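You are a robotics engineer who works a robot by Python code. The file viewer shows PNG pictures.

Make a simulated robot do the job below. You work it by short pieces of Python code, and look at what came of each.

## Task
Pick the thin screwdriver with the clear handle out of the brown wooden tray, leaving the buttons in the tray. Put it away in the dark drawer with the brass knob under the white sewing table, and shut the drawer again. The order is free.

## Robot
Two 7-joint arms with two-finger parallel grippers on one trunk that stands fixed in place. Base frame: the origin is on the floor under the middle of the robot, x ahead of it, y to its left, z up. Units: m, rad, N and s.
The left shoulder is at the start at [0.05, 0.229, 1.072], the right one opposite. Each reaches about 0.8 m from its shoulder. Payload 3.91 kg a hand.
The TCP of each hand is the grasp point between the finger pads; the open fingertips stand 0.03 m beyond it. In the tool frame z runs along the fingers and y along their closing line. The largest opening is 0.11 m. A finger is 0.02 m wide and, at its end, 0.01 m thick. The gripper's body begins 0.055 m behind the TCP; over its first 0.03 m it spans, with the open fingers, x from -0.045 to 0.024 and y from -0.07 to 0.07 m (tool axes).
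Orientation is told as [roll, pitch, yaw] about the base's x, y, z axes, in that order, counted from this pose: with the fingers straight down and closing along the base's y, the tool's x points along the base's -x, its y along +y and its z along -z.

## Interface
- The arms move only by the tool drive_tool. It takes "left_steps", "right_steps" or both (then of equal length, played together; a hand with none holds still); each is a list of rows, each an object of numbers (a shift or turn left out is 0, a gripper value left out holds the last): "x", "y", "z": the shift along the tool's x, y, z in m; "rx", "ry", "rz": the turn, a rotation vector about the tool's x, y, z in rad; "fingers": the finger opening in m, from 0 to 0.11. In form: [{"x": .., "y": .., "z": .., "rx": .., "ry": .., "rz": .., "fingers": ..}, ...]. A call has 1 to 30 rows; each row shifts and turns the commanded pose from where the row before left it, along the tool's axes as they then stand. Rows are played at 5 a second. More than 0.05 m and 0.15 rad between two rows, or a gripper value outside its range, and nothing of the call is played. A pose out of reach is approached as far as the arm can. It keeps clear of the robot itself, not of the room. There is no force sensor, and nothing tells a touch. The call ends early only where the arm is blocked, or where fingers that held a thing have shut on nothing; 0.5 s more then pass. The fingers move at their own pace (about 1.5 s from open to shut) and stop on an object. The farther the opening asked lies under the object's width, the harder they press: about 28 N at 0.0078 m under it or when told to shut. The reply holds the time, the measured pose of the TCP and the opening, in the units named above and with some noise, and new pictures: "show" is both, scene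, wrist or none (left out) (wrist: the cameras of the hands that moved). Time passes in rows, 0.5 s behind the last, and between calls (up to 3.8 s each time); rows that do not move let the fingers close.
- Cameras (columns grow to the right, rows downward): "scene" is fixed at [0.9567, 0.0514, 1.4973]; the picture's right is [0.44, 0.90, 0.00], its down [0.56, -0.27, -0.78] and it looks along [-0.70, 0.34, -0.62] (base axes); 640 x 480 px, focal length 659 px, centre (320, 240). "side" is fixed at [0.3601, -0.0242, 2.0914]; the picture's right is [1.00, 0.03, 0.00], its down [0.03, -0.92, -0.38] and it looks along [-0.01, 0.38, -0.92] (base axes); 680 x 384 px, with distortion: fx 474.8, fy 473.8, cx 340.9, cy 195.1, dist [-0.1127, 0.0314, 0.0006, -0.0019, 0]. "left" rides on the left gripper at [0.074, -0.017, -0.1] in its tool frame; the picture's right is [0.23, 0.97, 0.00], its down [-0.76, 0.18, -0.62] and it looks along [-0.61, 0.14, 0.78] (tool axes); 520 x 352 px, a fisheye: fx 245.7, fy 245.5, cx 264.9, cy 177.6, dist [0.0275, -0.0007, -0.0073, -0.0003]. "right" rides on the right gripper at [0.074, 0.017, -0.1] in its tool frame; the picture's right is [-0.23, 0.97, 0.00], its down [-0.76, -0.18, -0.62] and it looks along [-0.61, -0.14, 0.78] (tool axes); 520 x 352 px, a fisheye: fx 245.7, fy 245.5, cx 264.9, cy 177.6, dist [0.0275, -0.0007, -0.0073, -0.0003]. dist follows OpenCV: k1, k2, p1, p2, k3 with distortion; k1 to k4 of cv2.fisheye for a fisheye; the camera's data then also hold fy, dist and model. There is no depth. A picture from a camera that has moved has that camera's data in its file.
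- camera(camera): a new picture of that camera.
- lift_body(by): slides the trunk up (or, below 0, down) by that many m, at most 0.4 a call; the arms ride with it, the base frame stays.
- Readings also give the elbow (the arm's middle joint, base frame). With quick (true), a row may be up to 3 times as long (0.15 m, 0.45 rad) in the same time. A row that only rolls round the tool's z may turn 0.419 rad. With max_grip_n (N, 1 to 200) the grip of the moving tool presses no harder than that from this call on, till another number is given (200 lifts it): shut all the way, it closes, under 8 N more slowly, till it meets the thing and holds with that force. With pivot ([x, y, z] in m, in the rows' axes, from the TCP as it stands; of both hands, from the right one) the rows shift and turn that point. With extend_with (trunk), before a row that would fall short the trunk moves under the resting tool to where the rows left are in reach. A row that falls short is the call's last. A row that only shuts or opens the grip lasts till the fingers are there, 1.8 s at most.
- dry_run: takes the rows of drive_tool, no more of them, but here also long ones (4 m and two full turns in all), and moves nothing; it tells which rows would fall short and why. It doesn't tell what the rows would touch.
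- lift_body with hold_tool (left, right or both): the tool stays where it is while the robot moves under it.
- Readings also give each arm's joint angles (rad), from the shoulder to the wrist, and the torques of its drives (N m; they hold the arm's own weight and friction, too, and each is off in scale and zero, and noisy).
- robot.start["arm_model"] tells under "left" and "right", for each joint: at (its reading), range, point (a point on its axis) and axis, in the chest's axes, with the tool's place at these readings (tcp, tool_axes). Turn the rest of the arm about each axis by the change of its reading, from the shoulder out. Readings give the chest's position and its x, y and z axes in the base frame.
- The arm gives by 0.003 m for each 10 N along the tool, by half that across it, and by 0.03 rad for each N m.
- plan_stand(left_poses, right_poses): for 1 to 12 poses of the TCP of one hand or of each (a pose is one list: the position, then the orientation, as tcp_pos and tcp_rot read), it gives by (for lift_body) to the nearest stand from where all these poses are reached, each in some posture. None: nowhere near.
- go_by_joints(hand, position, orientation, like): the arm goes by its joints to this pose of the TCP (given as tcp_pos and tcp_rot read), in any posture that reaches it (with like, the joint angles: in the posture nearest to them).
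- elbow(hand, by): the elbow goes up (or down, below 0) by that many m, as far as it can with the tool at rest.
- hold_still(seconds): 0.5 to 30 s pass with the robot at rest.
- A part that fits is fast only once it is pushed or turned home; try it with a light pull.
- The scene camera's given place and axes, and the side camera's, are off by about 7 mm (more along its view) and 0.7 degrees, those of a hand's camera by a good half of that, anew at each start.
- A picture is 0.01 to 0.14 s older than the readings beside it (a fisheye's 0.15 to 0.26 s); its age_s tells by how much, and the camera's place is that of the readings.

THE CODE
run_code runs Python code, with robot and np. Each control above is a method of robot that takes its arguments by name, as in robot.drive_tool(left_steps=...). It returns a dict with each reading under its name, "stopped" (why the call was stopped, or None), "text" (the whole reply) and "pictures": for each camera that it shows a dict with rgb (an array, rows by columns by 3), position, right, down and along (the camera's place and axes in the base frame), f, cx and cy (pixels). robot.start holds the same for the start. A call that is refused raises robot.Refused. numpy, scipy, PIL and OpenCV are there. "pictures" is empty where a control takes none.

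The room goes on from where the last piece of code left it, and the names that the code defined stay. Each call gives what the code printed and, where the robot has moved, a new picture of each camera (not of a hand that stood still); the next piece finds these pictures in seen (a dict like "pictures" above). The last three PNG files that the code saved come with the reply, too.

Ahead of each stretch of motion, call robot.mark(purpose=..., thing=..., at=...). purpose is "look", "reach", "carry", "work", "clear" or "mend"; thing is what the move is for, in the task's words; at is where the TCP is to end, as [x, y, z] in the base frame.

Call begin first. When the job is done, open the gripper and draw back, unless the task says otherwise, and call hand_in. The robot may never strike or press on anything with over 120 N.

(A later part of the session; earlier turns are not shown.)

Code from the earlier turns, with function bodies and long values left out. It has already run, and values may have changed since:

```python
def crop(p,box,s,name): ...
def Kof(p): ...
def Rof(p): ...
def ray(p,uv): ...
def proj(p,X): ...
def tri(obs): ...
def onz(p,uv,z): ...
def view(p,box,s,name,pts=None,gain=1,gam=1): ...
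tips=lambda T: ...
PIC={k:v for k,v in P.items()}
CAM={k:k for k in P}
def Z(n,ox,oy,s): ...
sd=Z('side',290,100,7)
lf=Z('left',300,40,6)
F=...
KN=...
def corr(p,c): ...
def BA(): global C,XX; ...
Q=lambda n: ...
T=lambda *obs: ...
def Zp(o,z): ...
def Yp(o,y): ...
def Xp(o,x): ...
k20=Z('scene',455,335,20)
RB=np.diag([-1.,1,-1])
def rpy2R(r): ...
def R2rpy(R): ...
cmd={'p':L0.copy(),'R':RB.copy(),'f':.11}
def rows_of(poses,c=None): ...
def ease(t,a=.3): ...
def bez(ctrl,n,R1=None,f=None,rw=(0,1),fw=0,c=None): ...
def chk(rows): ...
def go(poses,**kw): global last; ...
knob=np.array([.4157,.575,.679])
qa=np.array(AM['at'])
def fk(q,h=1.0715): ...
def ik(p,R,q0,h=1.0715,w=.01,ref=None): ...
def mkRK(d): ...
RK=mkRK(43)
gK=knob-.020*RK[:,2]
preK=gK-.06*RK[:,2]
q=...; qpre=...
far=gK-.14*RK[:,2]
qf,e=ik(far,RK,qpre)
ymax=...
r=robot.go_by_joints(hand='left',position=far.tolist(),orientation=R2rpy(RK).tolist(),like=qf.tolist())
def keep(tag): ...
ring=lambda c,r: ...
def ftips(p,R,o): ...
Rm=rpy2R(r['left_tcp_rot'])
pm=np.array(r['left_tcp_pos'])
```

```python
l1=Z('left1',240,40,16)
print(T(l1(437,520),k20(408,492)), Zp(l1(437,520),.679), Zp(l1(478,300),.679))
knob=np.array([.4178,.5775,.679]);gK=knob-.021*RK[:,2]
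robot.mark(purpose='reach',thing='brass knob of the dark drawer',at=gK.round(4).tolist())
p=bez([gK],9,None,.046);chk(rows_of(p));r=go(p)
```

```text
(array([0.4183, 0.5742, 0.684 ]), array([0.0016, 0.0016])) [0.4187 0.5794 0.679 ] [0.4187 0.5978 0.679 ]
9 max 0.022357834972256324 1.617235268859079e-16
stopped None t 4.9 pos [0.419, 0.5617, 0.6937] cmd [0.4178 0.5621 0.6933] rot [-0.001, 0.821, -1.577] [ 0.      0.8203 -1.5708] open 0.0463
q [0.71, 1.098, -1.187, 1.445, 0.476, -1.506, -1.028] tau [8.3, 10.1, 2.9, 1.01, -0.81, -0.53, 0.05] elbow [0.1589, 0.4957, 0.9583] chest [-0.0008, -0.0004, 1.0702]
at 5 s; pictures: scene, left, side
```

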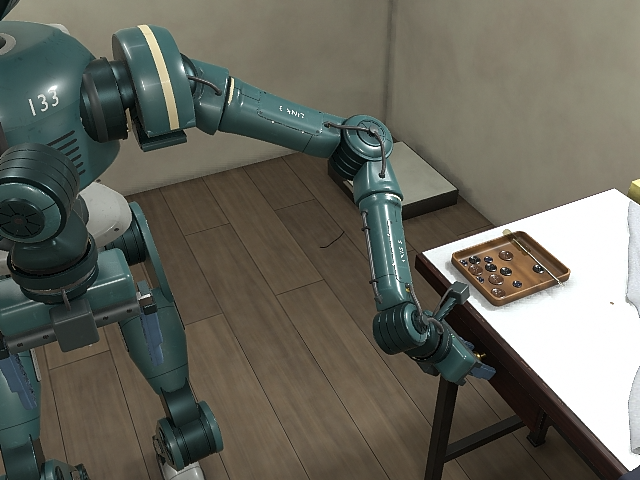

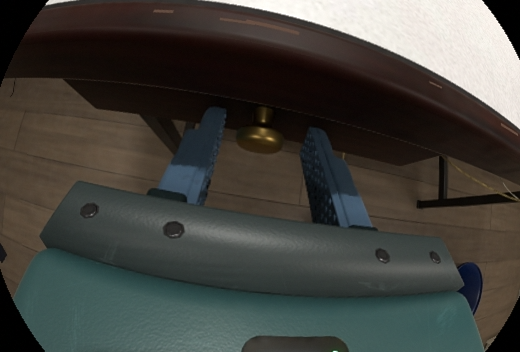

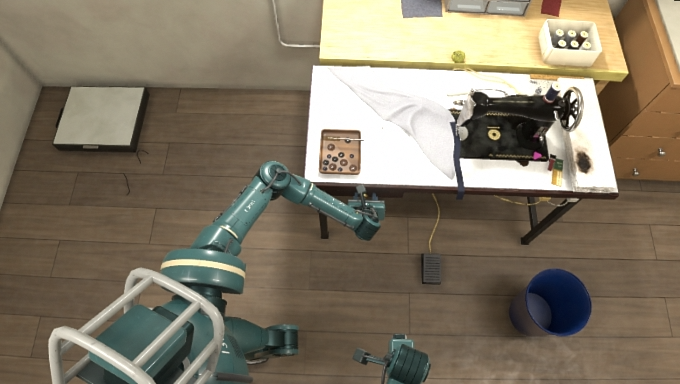

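```python
keep('2');Rm=rpy2R(r['left_tcp_rot']);pm=np.array(r['left_tcp_pos'])
view(Q('left2'),(180,80,360,200),7,'a.png',ring(knob,.013)+[knob,knob+[0,.018,0]]+ftips(pm,Rm,.046),gain=1.8,gam=.7)
view(Q('scene2'),(445,325,515,395),13,'b.png',ftips(pm,Rm,.046),gain=1.8,gam=.8)
```

```text
at 5 s; pictures: a.png, b.png
```

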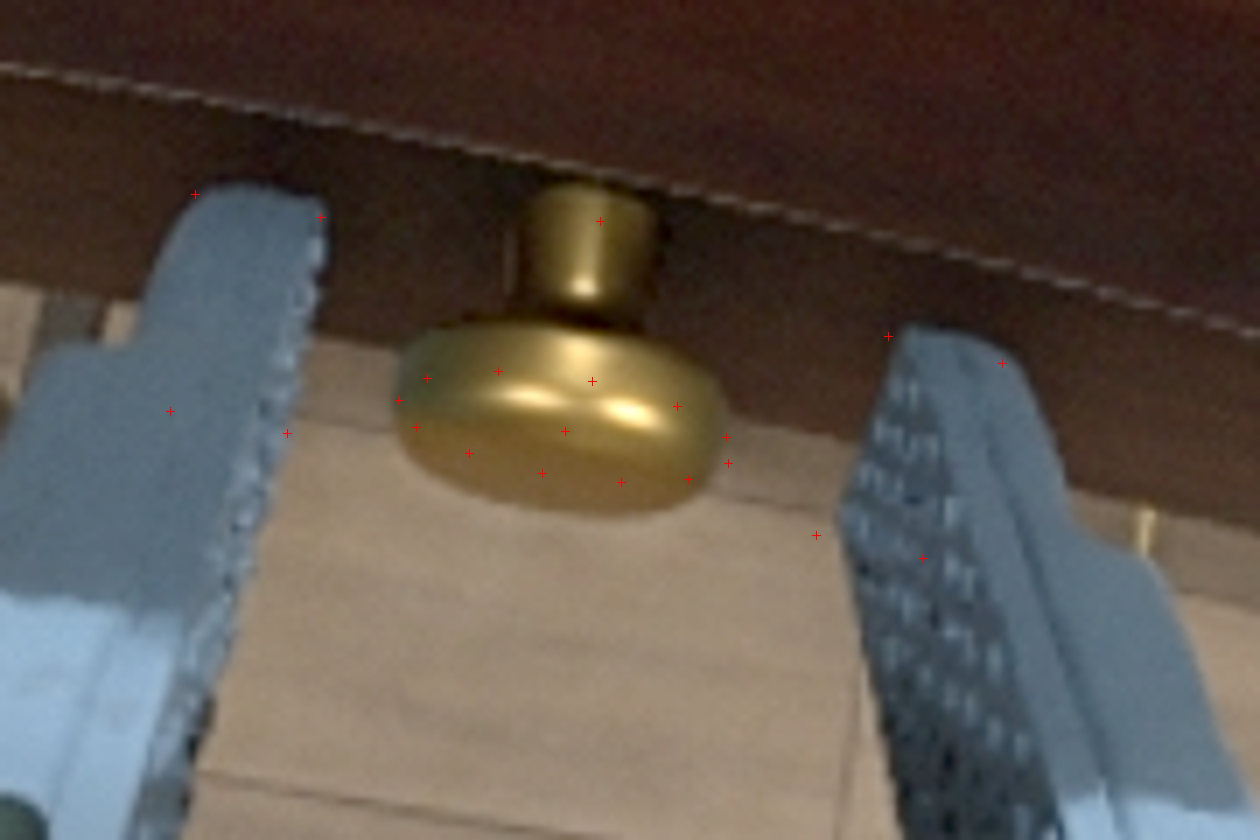

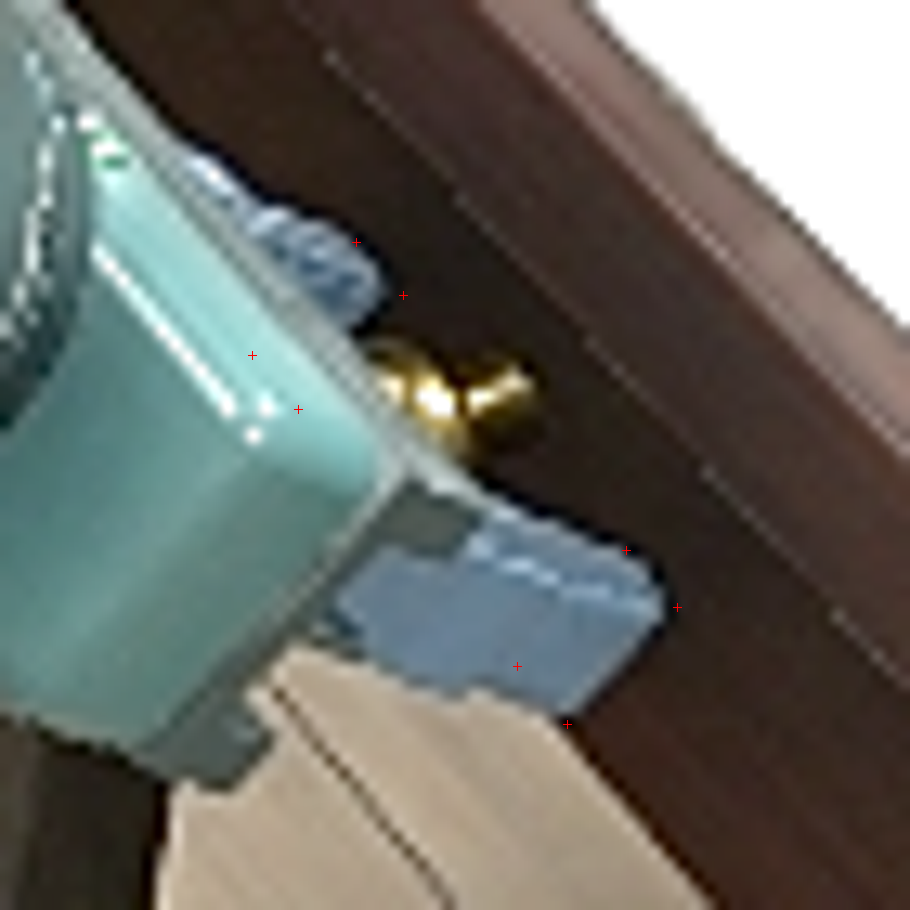

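```python
g=cmd['p']+[-.0012,0,0]
robot.mark(purpose='work',thing='dark drawer with the brass knob',at=(g-[0,.11,0]).round(4).tolist())
p=[(g,RK,0.)]*5
p+=bez([g-[0,.11,0]],11,None,0.,c={'p':g,'R':RK});chk(rows_of(p));r=go(p)
```

```text
16 max 0.01428571428571429 1.617235268859079e-16
stopped None t 8.3 pos [0.4161, 0.4538, 0.6939] cmd [0.4166 0.4521 0.6933] rot [-0.004, 0.826, -1.576] [ 0.      0.8203 -1.5708] open 0.0256
q [0.707, 0.951, -1.199, 1.613, 0.431, -1.778, -0.88] tau [9.73, 4.17, 3.31, 2.0, -0.51, 0.17, 0.04] elbow [0.1813, 0.4702, 0.9253] chest [-0.0009, -0.0003, 1.0703]
at 8 s; pictures: scene, left, side
```

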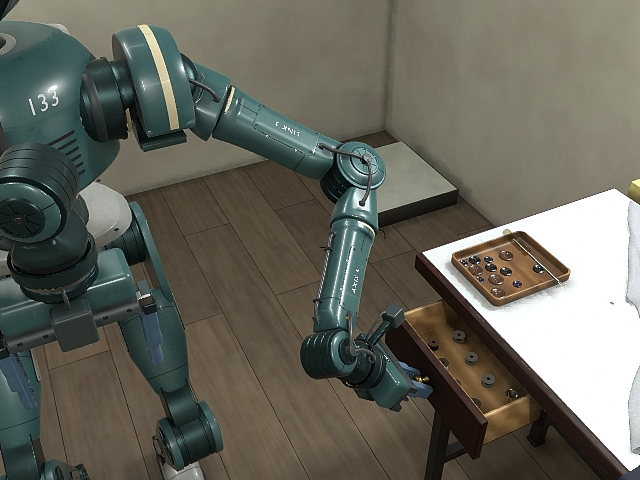

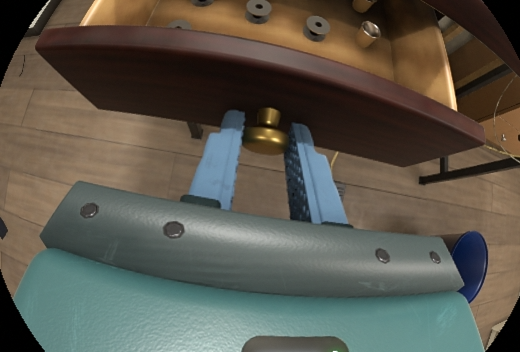

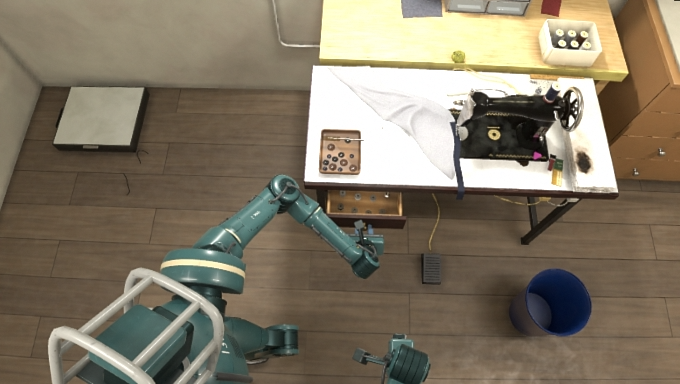

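```python
keep('3')
view(Q('left3'),(20,0,500,170),3,'a.png',gain=1.5,gam=.8)
view(Q('scene3'),(380,290,560,470),6,'b.png',gain=1.8,gam=.8)
view(Q('side3'),(315,175,415,240),13,'c.png',gain=1.5,gam=.8)
```

```text
at 8 s; pictures: a.png, b.png, c.png
```

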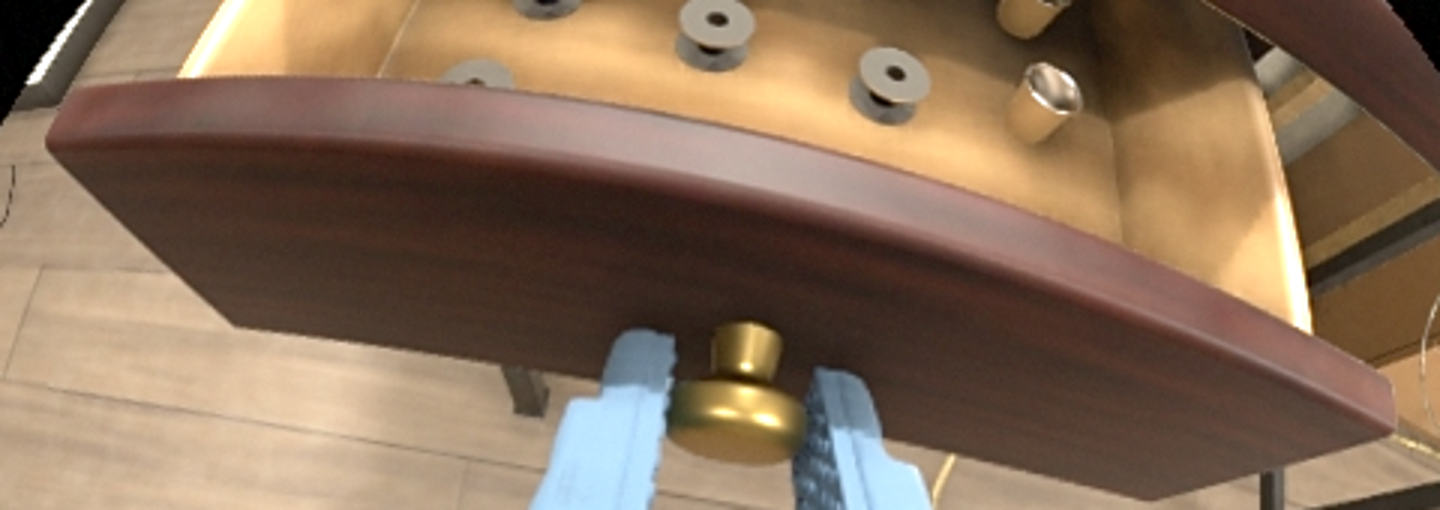

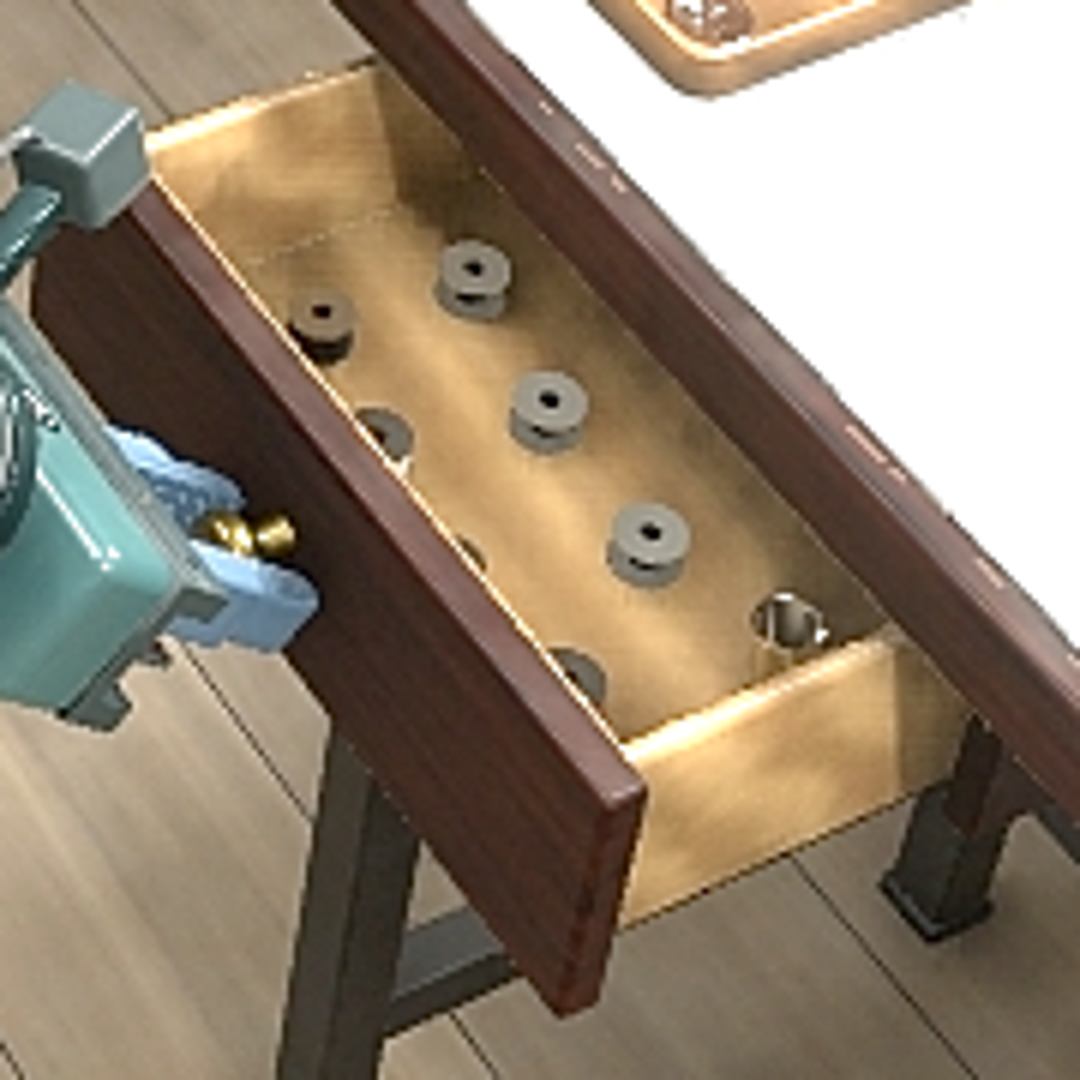

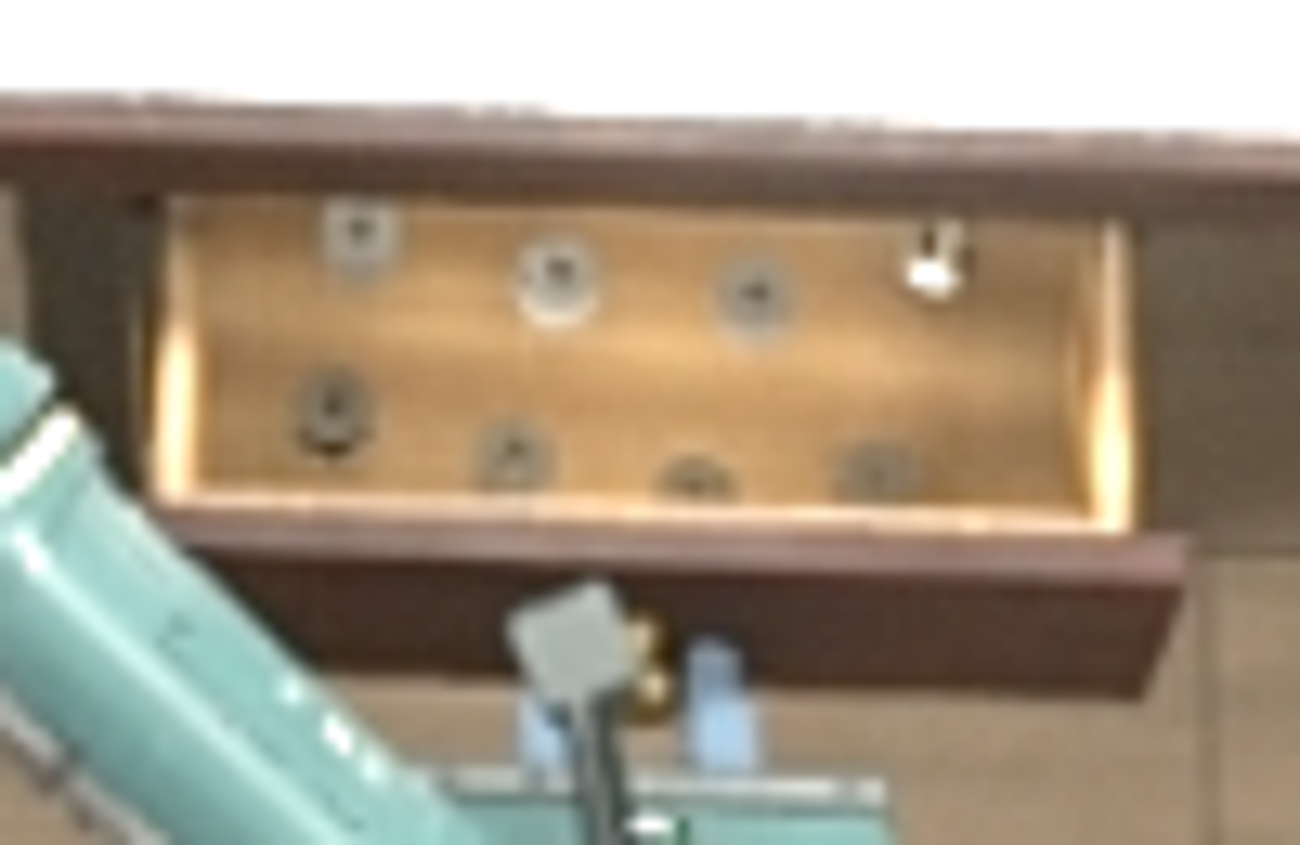

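```python
l3=Z('left3',20,0,3);c3=Z('scene3',380,290,6);s3=Z('side3',315,175,13)
D={'A1':[c3(322,312),s3(333,405),l3(477,84)],'A2':[c3(378,437),s3(514,452)],'B1':[c3(474,267),s3(360,230)],'B2':[c3(549,399),s3(559,270),l3(717,19)],'B3':[c3(651,531),s3(757,291),l3(896,73)],'th':[c3(789,620),s3(938,240),l3(1052,87)],
'frontTR':[c3(606,808),s3(1183,580),l3(1396,428)],'frontBR':[c3(562,1018),s3(1141,698),l3(1155,500)],'innerR':[c3(612,742),s3(1090,512)],'innerL':[c3(152,152),s3(195,487)],'frontBL':[c3(32,312),l3(235,326)]}
for k,v in D.items(): print(k,*T(*v))
zb=T(*D['B2'])[0][2]
print('A3',Zp(s3(695,487),zb),'A4',Zp(s3(877,472),zb))
print('floor line',Zp(l3(380,75),.645),Zp(l3(418,0),.645),Zp(c3(250,263),.645),Zp(c3(390,212),.645),Zp(l3(1120,240),.645),Zp(l3(1100,50),.645))
```

```text
A1 [0.3415 0.5478 0.6621] [0.0011 0.0019 0.0028]
A2 [0.385  0.5368 0.6594] [0.0003 0.0003]
B1 [0.3449 0.5955 0.6606] [0.0002 0.0002]
B2 [0.3962 0.585  0.6628] [0.0007 0.0011 0.0011]
B3 [0.4458 0.5814 0.6629] [0.0005 0.0011 0.0008]
th [0.4901 0.5919 0.67  ] [0.0011 0.0018 0.0011]
frontTR [0.5434 0.4858 0.7225] [0.0014 0.0008 0.0013]
frontBR [0.5443 0.4856 0.639 ] [0.001  0.0016 0.0014]
innerR [0.5221 0.5065 0.7078] [0.0012 0.0012]
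innerL [0.3087 0.5054 0.7136] [0.0011 0.0011]
frontBL [0.2875 0.4864 0.6371] [0.0014 0.0014]
A3 [0.43   0.5281 0.6628] A4 [0.475  0.5337 0.6628]
floor line [0.3065 0.5652 0.645 ] [0.306  0.5974 0.645 ] [0.3034 0.5485 0.645 ] [0.3042 0.5966 0.645 ] [0.5294 0.5656 0.645 ] [0.5306 0.6537 0.645 ]
at 8 s; pictures: none, as the robot has not moved
```

```python
g=cmd['p']-[0,.072,0]
p=bez([g],9,None,0.);chk(rows_of(p))
d=robot.dry_run(left_steps=rows_of(p+[(g-.03*RK[:,2],RK,None)]))['text'];print(d)
if 'every row' in d:
    robot.mark(purpose='work',thing='dark drawer with the brass knob',at=g.round(4).tolist())
    r=go(p)
```

```text
9 max 0.011428571428571455 0.0
every row is in reach
stopped None t 10.4 pos [0.4161, 0.3815, 0.6931] cmd [0.4166 0.3801 0.6933] rot [-0.004, 0.826, -1.576] [ 0.      0.8203 -1.5708] open 0.0256
q [0.737, 0.81, -1.239, 1.651, 0.424, -1.932, -0.789] tau [9.13, 1.85, 2.71, 2.3, 0.0, 0.22, 0.07] elbow [0.2077, 0.439, 0.9041] chest [-0.0009, -0.0004, 1.0699]
at 10 s; pictures: scene, left, side
```

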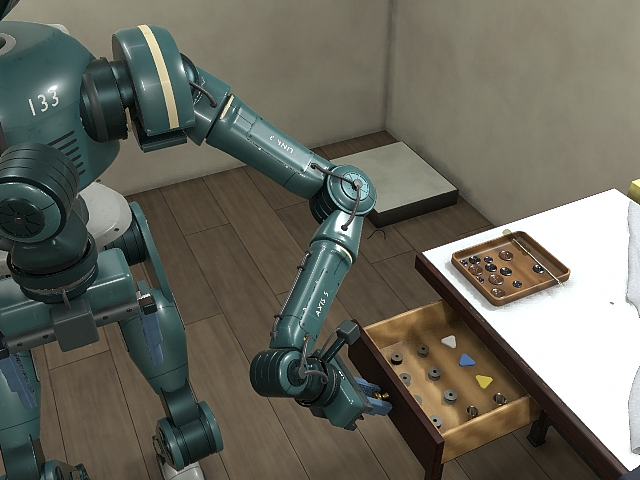

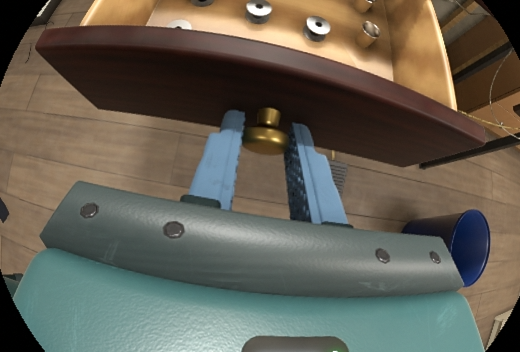

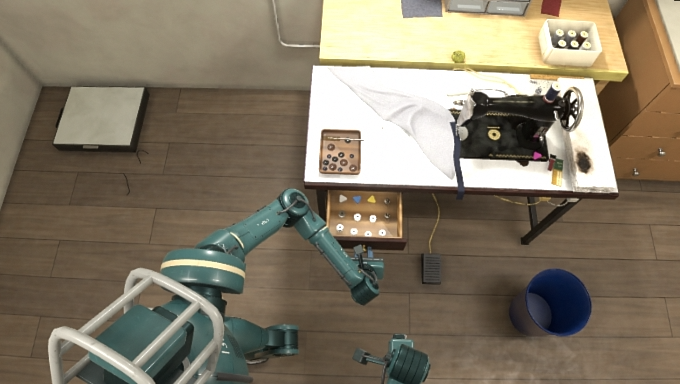

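```python
keep('4')
def handpts(o):
    a=[[sx*.01,sy*(o/2+t),z] for sx in(-1,1) for sy in(-1,1) for t,z in((0,.03),(.01,.03),(.016,0),(.016,-.03))]
    a+=[[x,y,z] for x in(-.024,.024) for y in(-.07,-.03,0,.03,.07) for z in(-.055,-.11)]+[[-.045,y,z] for y in(-.02,.02) for z in(-.055,-.1)]
    a+=[[.074+i,-.017+j,-.105+k] for i in(-.022,.03) for j in(-.022,.022) for k in(-.025,.022)]
    return np.array(a)
def boxd(X,lo,hi): return np.linalg.norm(np.maximum(np.maximum(np.array(lo)-X,X-np.array(hi)),0),axis=1).min()
BOX={'table':([.226,.575,.729],[1.3,1.03,.76]),'tray':([.267,.61,.76],[.40,.767,.779]),'front':([.287,.414,.637],[.545,.428,.723])}
def clear(poses,o):
    for q,S,f in poses:
        X=q+handpts(o)@S.T;print(q.round(3),R2rpy(S).round(2),{k:round(boxd(X,*b),3) for k,b in BOX.items()})
RG=rpy2R([0,0,np.radians(-2)]);above=np.array([.311,.728,.855])
pa=[(cmd['p'],RK,.042)]+bez([cmd['p']+[0,-.045,.10],[.40,.38,.95],[.315,.70,.93],above],22,RG,.030,rw=(.14,.95),fw=.45)
chk(rows_of(pa));clear(pa,.042)
print(robot.dry_run(left_steps=rows_of(pa+[(above-[0,0,.05],RG,None)]))['text'])
```

```text
23 max 0.03416489142119435 0.13634862066382758
[0.417 0.38  0.693] [ 0.    0.82 -1.57] {'table': np.float64(0.173), 'tray': np.float64(0.216), 'front': np.float64(0.005)}
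[0.417 0.379 0.696] [ 0.    0.82 -1.57] {'table': np.float64(0.173), 'tray': np.float64(0.216), 'front': np.float64(0.006)}
[0.417 0.376 0.703] [ 0.    0.82 -1.57] {'table': np.float64(0.174), 'tray': np.float64(0.217), 'front': np.float64(0.009)}
[0.416 0.372 0.715] [ 0.    0.82 -1.57] {'table': np.float64(0.176), 'tray': np.float64(0.217), 'front': np.float64(0.013)}
[0.416 0.369 0.733] [ 0.01  0.82 -1.56] {'table': np.float64(0.178), 'tray': np.float64(0.217), 'front': np.float64(0.016)}
[0.414 0.367 0.756] [ 0.02  0.8  -1.51] {'table': np.float64(0.178), 'tray': np.float64(0.216), 'front': np.float64(0.026)}
[0.411 0.371 0.784] [ 0.05  0.78 -1.44] {'table': np.float64(0.173), 'tray': np.float64(0.211), 'front': np.float64(0.043)}
[0.405 0.384 0.814] [ 0.09  0.74 -1.34] {'table': np.float64(0.164), 'tray': np.float64(0.197), 'front': np.float64(0.064)}
[0.398 0.404 0.841] [ 0.13  0.68 -1.22] {'table': np.float64(0.152), 'tray': np.float64(0.179), 'front': np.float64(0.086)}
[0.39  0.43  0.862] [ 0.16  0.62 -1.09] {'table': np.float64(0.14), 'tray': np.float64(0.16), 'front': np.float64(0.105)}
[0.382 0.458 0.879] [ 0.18  0.55 -0.96] {'table': np.float64(0.13), 'tray': np.float64(0.142), 'front': np.float64(0.123)}
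[0.373 0.489 0.891] [ 0.18  0.48 -0.84] {'table': np.float64(0.121), 'tray': np.float64(0.126), 'front': np.float64(0.141)}
[0.364 0.521 0.899] [ 0.18  0.4  -0.73] {'table': np.float64(0.116), 'tray': np.float64(0.112), 'front': np.float64(0.16)}
[0.355 0.554 0.903] [ 0.17  0.33 -0.62] {'table': np.float64(0.114), 'tray': np.float64(0.102), 'front': np.float64(0.179)}
[0.346 0.587 0.905] [ 0.15  0.26 -0.51] {'table': np.float64(0.11), 'tray': np.float64(0.098), 'front': np.float64(0.199)}
[0.338 0.62  0.904] [ 0.13  0.19 -0.4 ] {'table': np.float64(0.108), 'tray': np.float64(0.091), 'front': np.float64(0.22)}
[0.329 0.651 0.899] [ 0.1   0.13 -0.29] {'table': np.float64(0.105), 'tray': np.float64(0.086), 'front': np.float64(0.241)}
[0.323 0.678 0.891] [ 0.07  0.08 -0.2 ] {'table': np.float64(0.099), 'tray': np.float64(0.08), 'front': np.float64(0.259)}
[0.317 0.699 0.883] [ 0.04  0.04 -0.13] {'table': np.float64(0.091), 'tray': np.float64(0.072), 'front': np.float64(0.272)}
[0.314 0.714 0.873] [ 0.02  0.02 -0.07] {'table': np.float64(0.082), 'tray': np.float64(0.063), 'front': np.float64(0.281)}
[0.312 0.723 0.864] [ 0.    0.   -0.04] {'table': np.float64(0.074), 'tray': np.float64(0.055), 'front': np.float64(0.286)}
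[0.311 0.727 0.857] [ 0.    0.   -0.03] {'table': np.float64(0.067), 'tray': np.float64(0.048), 'front': np.float64(0.287)}
[0.311 0.728 0.855] [ 0.    0.   -0.03] {'table': np.float64(0.065), 'tray': np.float64(0.046), 'front': np.float64(0.287)}
every row is in reach
at 10 s; pictures: scene, side
```

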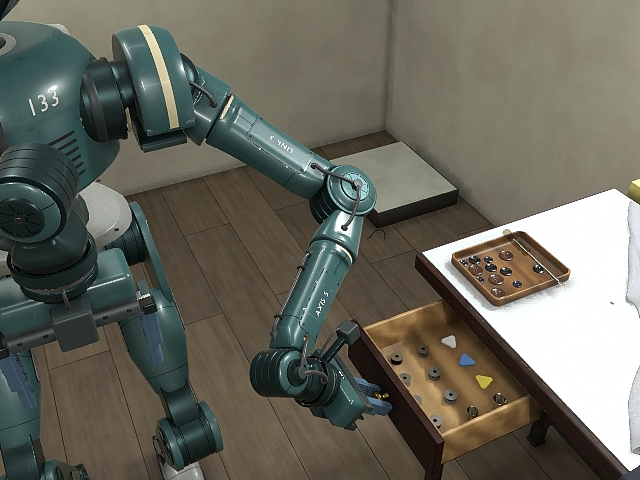

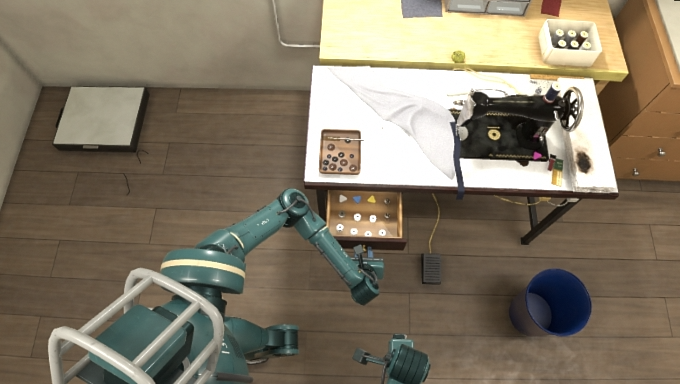

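```python
robot.mark(purpose='clear',thing='brass knob of the dark drawer',at=cmd['p'].round(4).tolist())
r=robot.drive_tool(left_steps=[{'fingers':.042}]);print(r['left_opening'],r['stopped'])
if r['left_opening']>.038:
    robot.mark(purpose='reach',thing='thin screwdriver with the clear handle',at=[.311,.728,.807])
    r=go(pa[1:])
```

```text
0.0426 None
stopped None t 15.8 pos [0.3109, 0.7277, 0.8558] cmd [0.311 0.728 0.855] rot [0.0, 0.0, -0.037] [ 0.      0.     -0.0349] open 0.0305
q [1.333, 1.539, -1.426, 0.923, 1.62, -1.494, -0.658] tau [4.94, 4.89, 2.83, -0.19, 0.0, 0.01, 0.03] elbow [0.0821, 0.539, 1.07] chest [-0.0005, -0.0005, 1.0719]
at 16 s; pictures: scene, left, side
```

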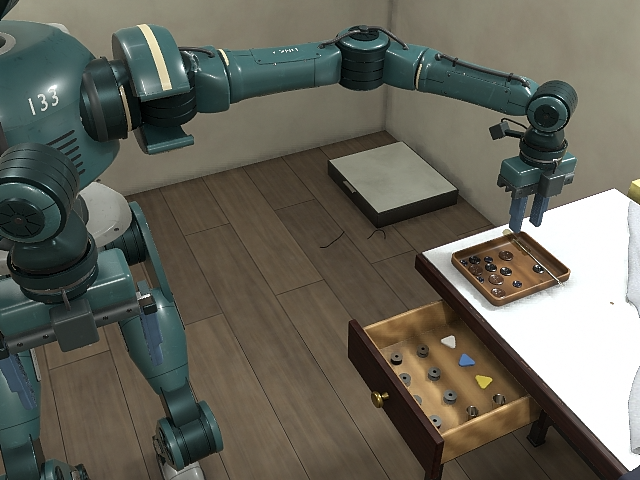

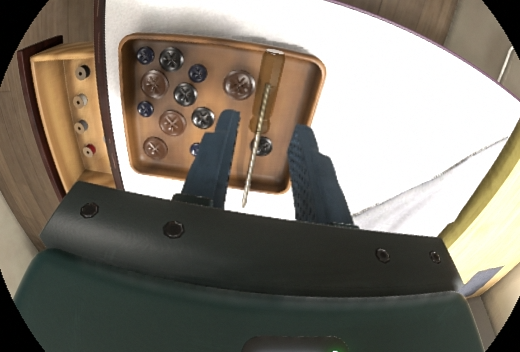

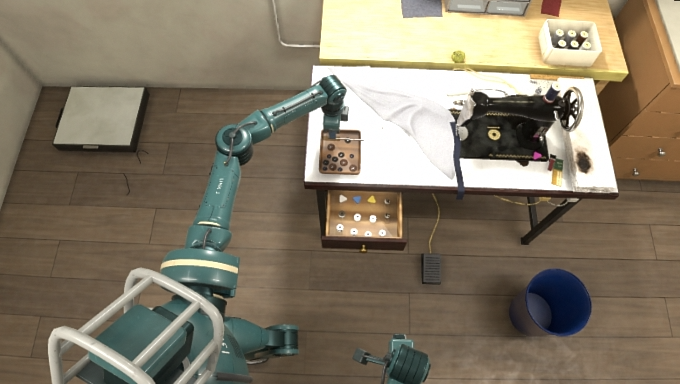

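```python
keep('5');R5=rpy2R(r['left_tcp_rot']);p5=np.array(r['left_tcp_pos'])
pts=[XX[k] for k in('brownbtn','brown2','brown3','blue','black','black2','tip','hstart','shaftend')]
view(Q('left5'),(110,20,340,220),6,'a.png',pts+ftips(p5,R5,.0305))
view(Q('scene5'),(480,170,580,300),9,'b.png',pts+ftips(p5,R5,.0305))
view(Q('side5'),(310,100,410,260),8,'c.png',ftips(p5,R5,.0305))
```

```text
at 16 s; pictures: a.png, b.png, c.png
```

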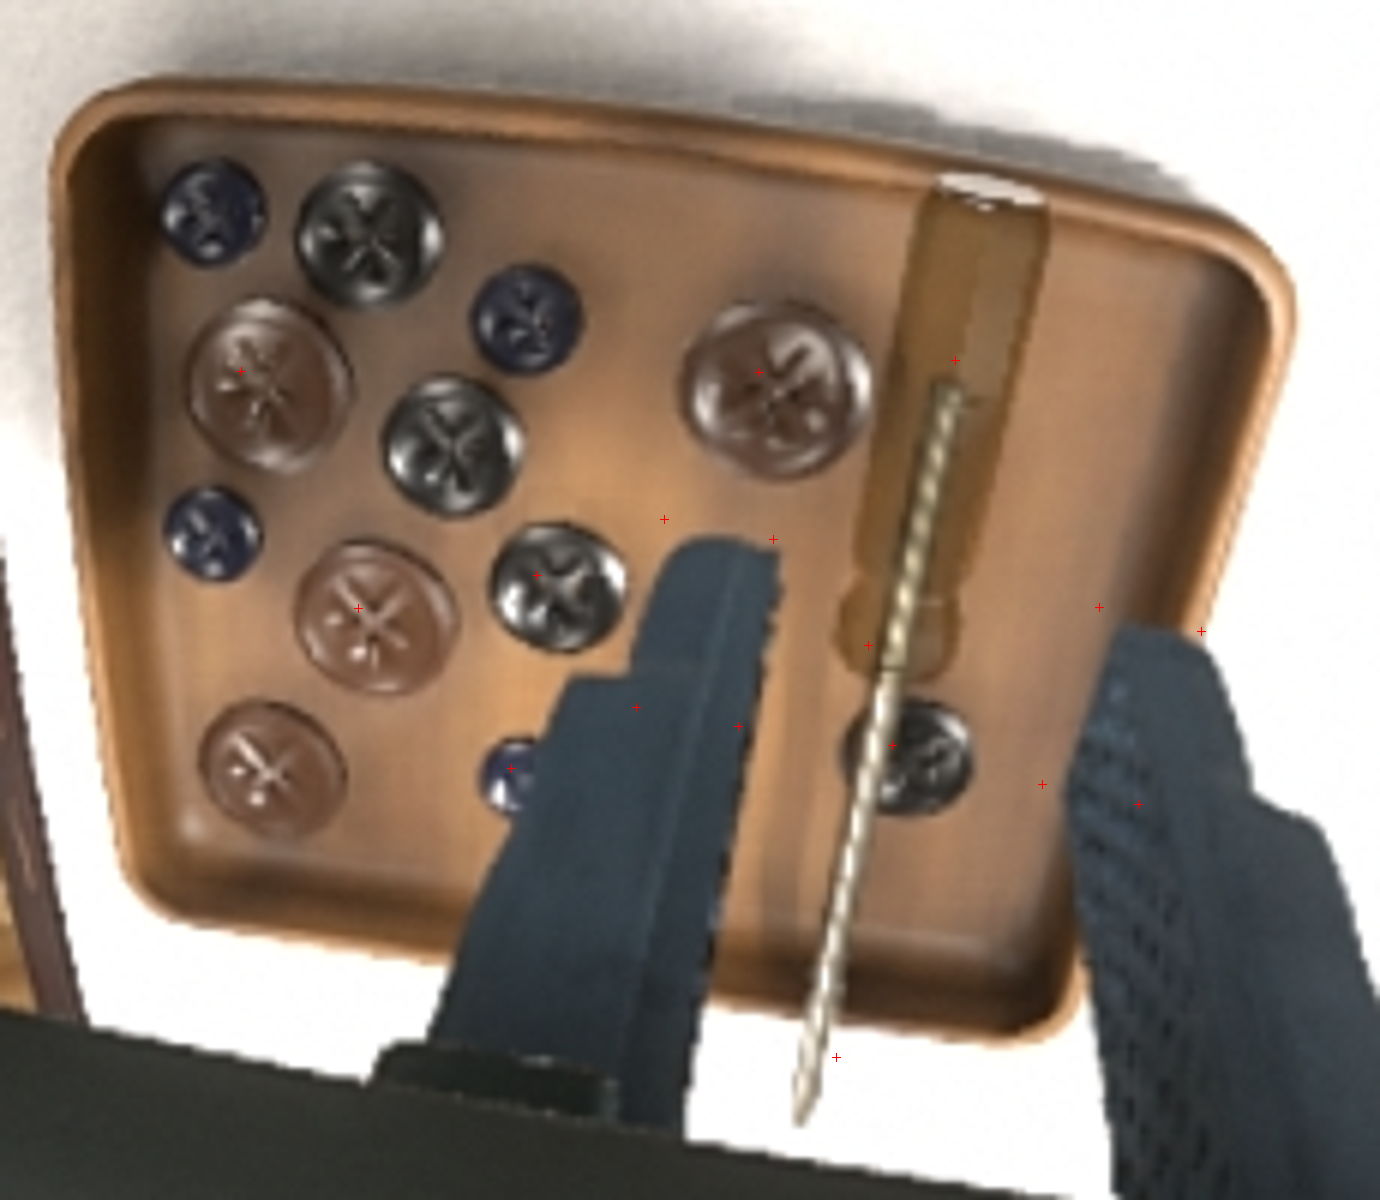

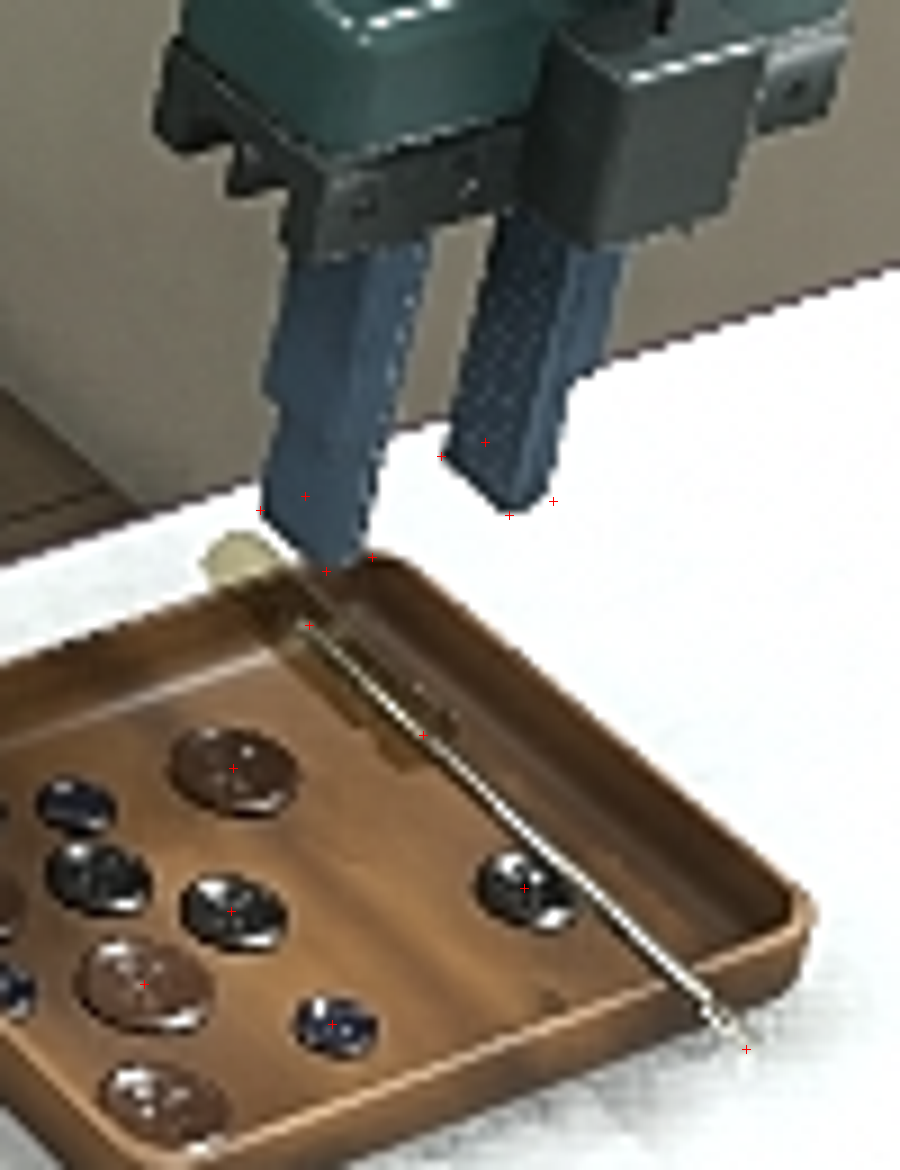

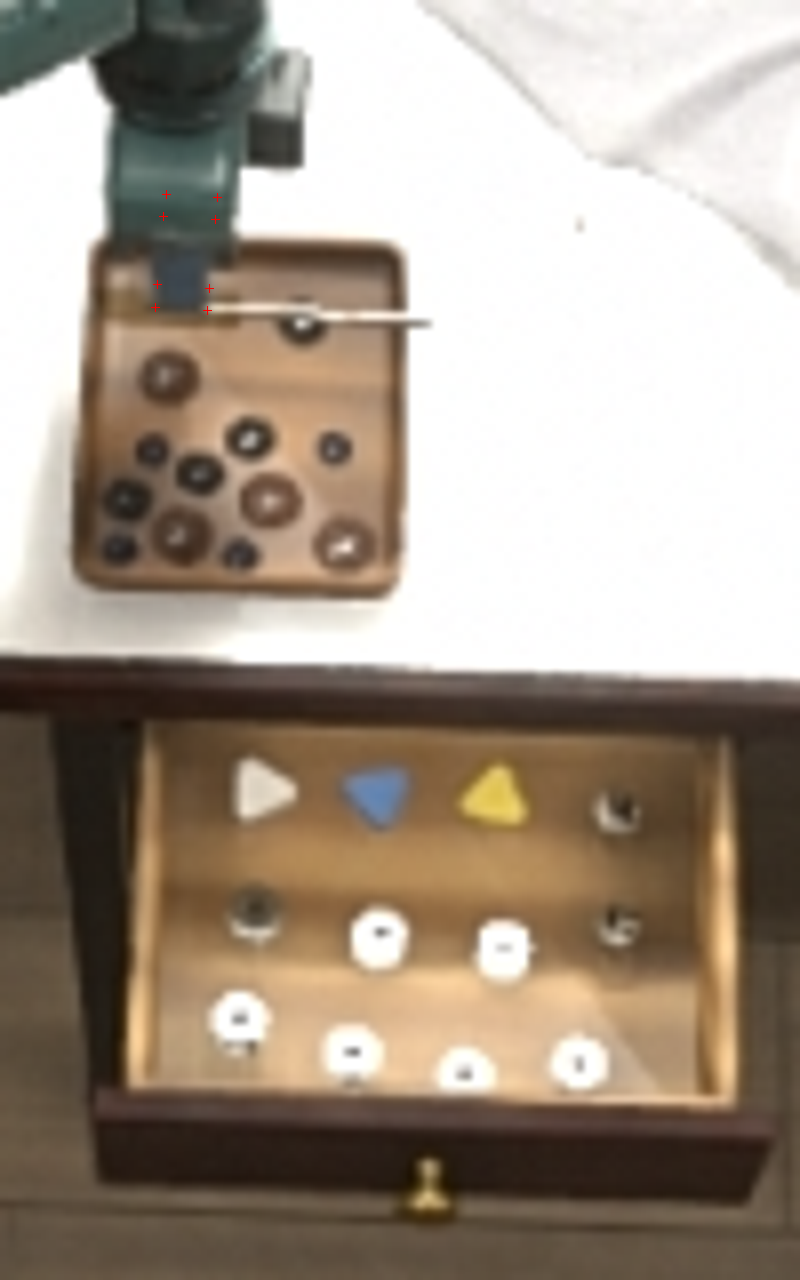

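```python
m5=Z('left5',110,20,6);n5=Z('scene5',480,170,9);c13=Z('scene',490,220,13);o5=Z('side5',310,100,8)
for k,uv in {'brownbtn':(777,389),'brown2':(375,617),'brown3':(268,385),'black':(910,756),'black2':(558,586)}.items(): F[k].append(m5(*uv))
F.pop('tip');F['hstart']=[c13(488,422),m5(890,668),sd(348,272)];F['shaftend']=[c13(312,255),m5(948,388)]
F['knob']=[k20(408,492),l1(437,520),Z('left2',180,80,7)(562,417),lf(222,546)]
F['hend']=[c13(212,160),m5(988,190)]
F['neck']=[c13(893,803),m5(812,1062)]
KN+=[(m5(779,551),p5+R5@[.01,-.01525,.03],1.5),(m5(1117,622),p5+R5@[.01,.01525,.03],1.5),(m5(1066,790),p5+R5@[-.01,.01525,.03],1.5),(n5(442,456),p5+R5@[.01,.01525,.03],1),(n5(508,516),p5+R5@[-.01,.01525,.03],1)]
BA()
for nm,uv,z in[('tip',(800,1127),.778),('hl',(889,350),.785),('hr',(1020,370),.785),('groove',(905,585),.784),('rim in',(1215,500),.777),('rim in2',(1065,950),.777)]: print(nm,Zp(m5(*uv),z))
print(p5,[onz(Q('left5'),m5(*uv)[1],p5[2]-.03) for uv in[(779,551),(1117,622),(1066,790)]])
```

```text
rms 0.5753129164401273
scene [-0.0014  0.0008  0.0049 -0.0002 -0.0108  0.0026]
side [-0.0024 -0.0036  0.0071  0.0069  0.0032 -0.0029]
left [-0.0003  0.0018  0.0091 -0.0093  0.0022  0.0044]
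right [ 0.0036 -0.0006  0.0048 -0.0012  0.0052 -0.0009]
knob [0.4166 0.5787 0.6793] [1.0, 1.5, 0.4, 0.2]
brownbtn [0.305  0.7075 0.766 ] [0.2, 0.1, 0.3, 0.2]
brown2 [0.3468 0.6544 0.7655] [0.2, 0.1, 0.3, 0.1]
brown3 [0.3127 0.6387 0.7659] [0.5, 0.1, 0.5, 0.3]
blue [0.3708 0.678  0.7658] [0.1, 0.1, 0.1]
black [0.3567 0.7342 0.7659] [0.4, 0.2, 0.1, 0.2]
black2 [0.338  0.6812 0.7657] [0.2, 0.1, 0.2, 0.1]
hstart [0.3323 0.7273 0.7858] [0.5, 0.3, 0.2]
shaftend [0.295  0.7275 0.7863] [0.1, 0.0]
corner [0.2268 0.588  0.7576] [0.2, 0.2]
speck [0.4685 0.7885 0.7606] [0.1, 0.1, 0.2]
farcorner [0.2274 1.0332 0.7598] [0.1, 0.3, 0.1]
S1 [-1.1181  1.0689  0.0718] [0.2, 0.2]
S2 [-1.1239  1.4168  0.0665] [0.0, 0.1]
S3 [-0.7178  1.418   0.0656] [0.0, 0.0]
S4 [-0.7145  1.0694  0.0693] [0.1, 0.2]
fJ1 [0.6506 0.7664 0.    ] [0.3, 0.4, 0.1]
fJ2 [ 0.6515  0.5914 -0.    ] [0.2, 0.3, 0.1]
fJ3 [ 0.6521  0.4074 -0.    ] [0.1, 0.1, 0.1]
fJ4 [0.6514 0.2309 0.    ] [0.1, 0.2, 0.2]
fJ5 [0.2079 0.5868 0.    ] [0.3, 0.3]
fJ6 [ 0.2085  0.4107 -0.    ] [0.2, 0.2]
fJ7 [0.6484 0.0508 0.    ] [0.0, 0.0]
fJ8 [ 0.6499 -0.125  -0.0001] [0.4, 0.4]
fW [-1.3446  1.4643 -0.    ] [0.4, 0.5]
fK1 [-0.9897  0.9414 -0.0001] [0.5, 0.4]
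fK2 [-0.5462  0.9521 -0.    ] [0.2, 0.3]
fK3 [-0.547   1.124  -0.0001] [0.4, 0.6]
fK4 [-0.5475  0.7662 -0.0001] [0.2, 0.2]
fT1 [-0.7501  0.948   0.0001] [0.3, 0.3]
fT2 [-0.7063  0.8298  0.0001] [0.2, 0.3]
fT3 [-0.6742  1.005   0.    ] [0.2, 0.3]
fT4 [-0.6446  1.062   0.    ] [0.2, 0.2]
hend [0.2717 0.7275 0.786 ] [1.0, 0.3]
neck [0.4074 0.728  0.7798] [0.4, 0.3]
[[3.0, 0.8], [2.9, 1.8], [-0.0, -1.3], [-2.1, 0.4], [0.2, 0.0], [0.8, 1.7], [-0.5, -1.3], [-0.0, -0.2], [0.7, -0.4], [-0.5, 0.1], [-0.8, -1.2], [0.3, -0.4], [-0.3, 0.5], [-0.5, -0.4], [0.8, -0.9], [-1.7, -1.6], [-2.7, -0.6], [-1.1, 0.1], [-0.9, 0.1]]
tip [0.4242 0.7279 0.778 ]
hl [0.2921 0.7202 0.785 ]
hr [0.2916 0.7352 0.785 ]
groove [0.3215 0.7274 0.784 ]
rim in [0.3053 0.7638 0.777 ]
rim in2 [0.3796 0.7625 0.777 ]
[0.3109 0.7277 0.8558] [array([0.301 , 0.7125, 0.8258]), array([0.3023, 0.7445, 0.8258]), array([0.3215, 0.7443, 0.8258])]
at 16 s; pictures: none, as the robot has not moved
```

```python
view(Q('scene5'),(340,290,540,470),6,'a.png',gain=1.7,gam=.8)
view(Q('left5'),(10,30,130,200),7,'b.png',gain=1.2)
view(Q('left4'),(140,0,420,70),5,'c.png',gain=1.)
```

```text
at 16 s; pictures: a.png, b.png, c.png
```

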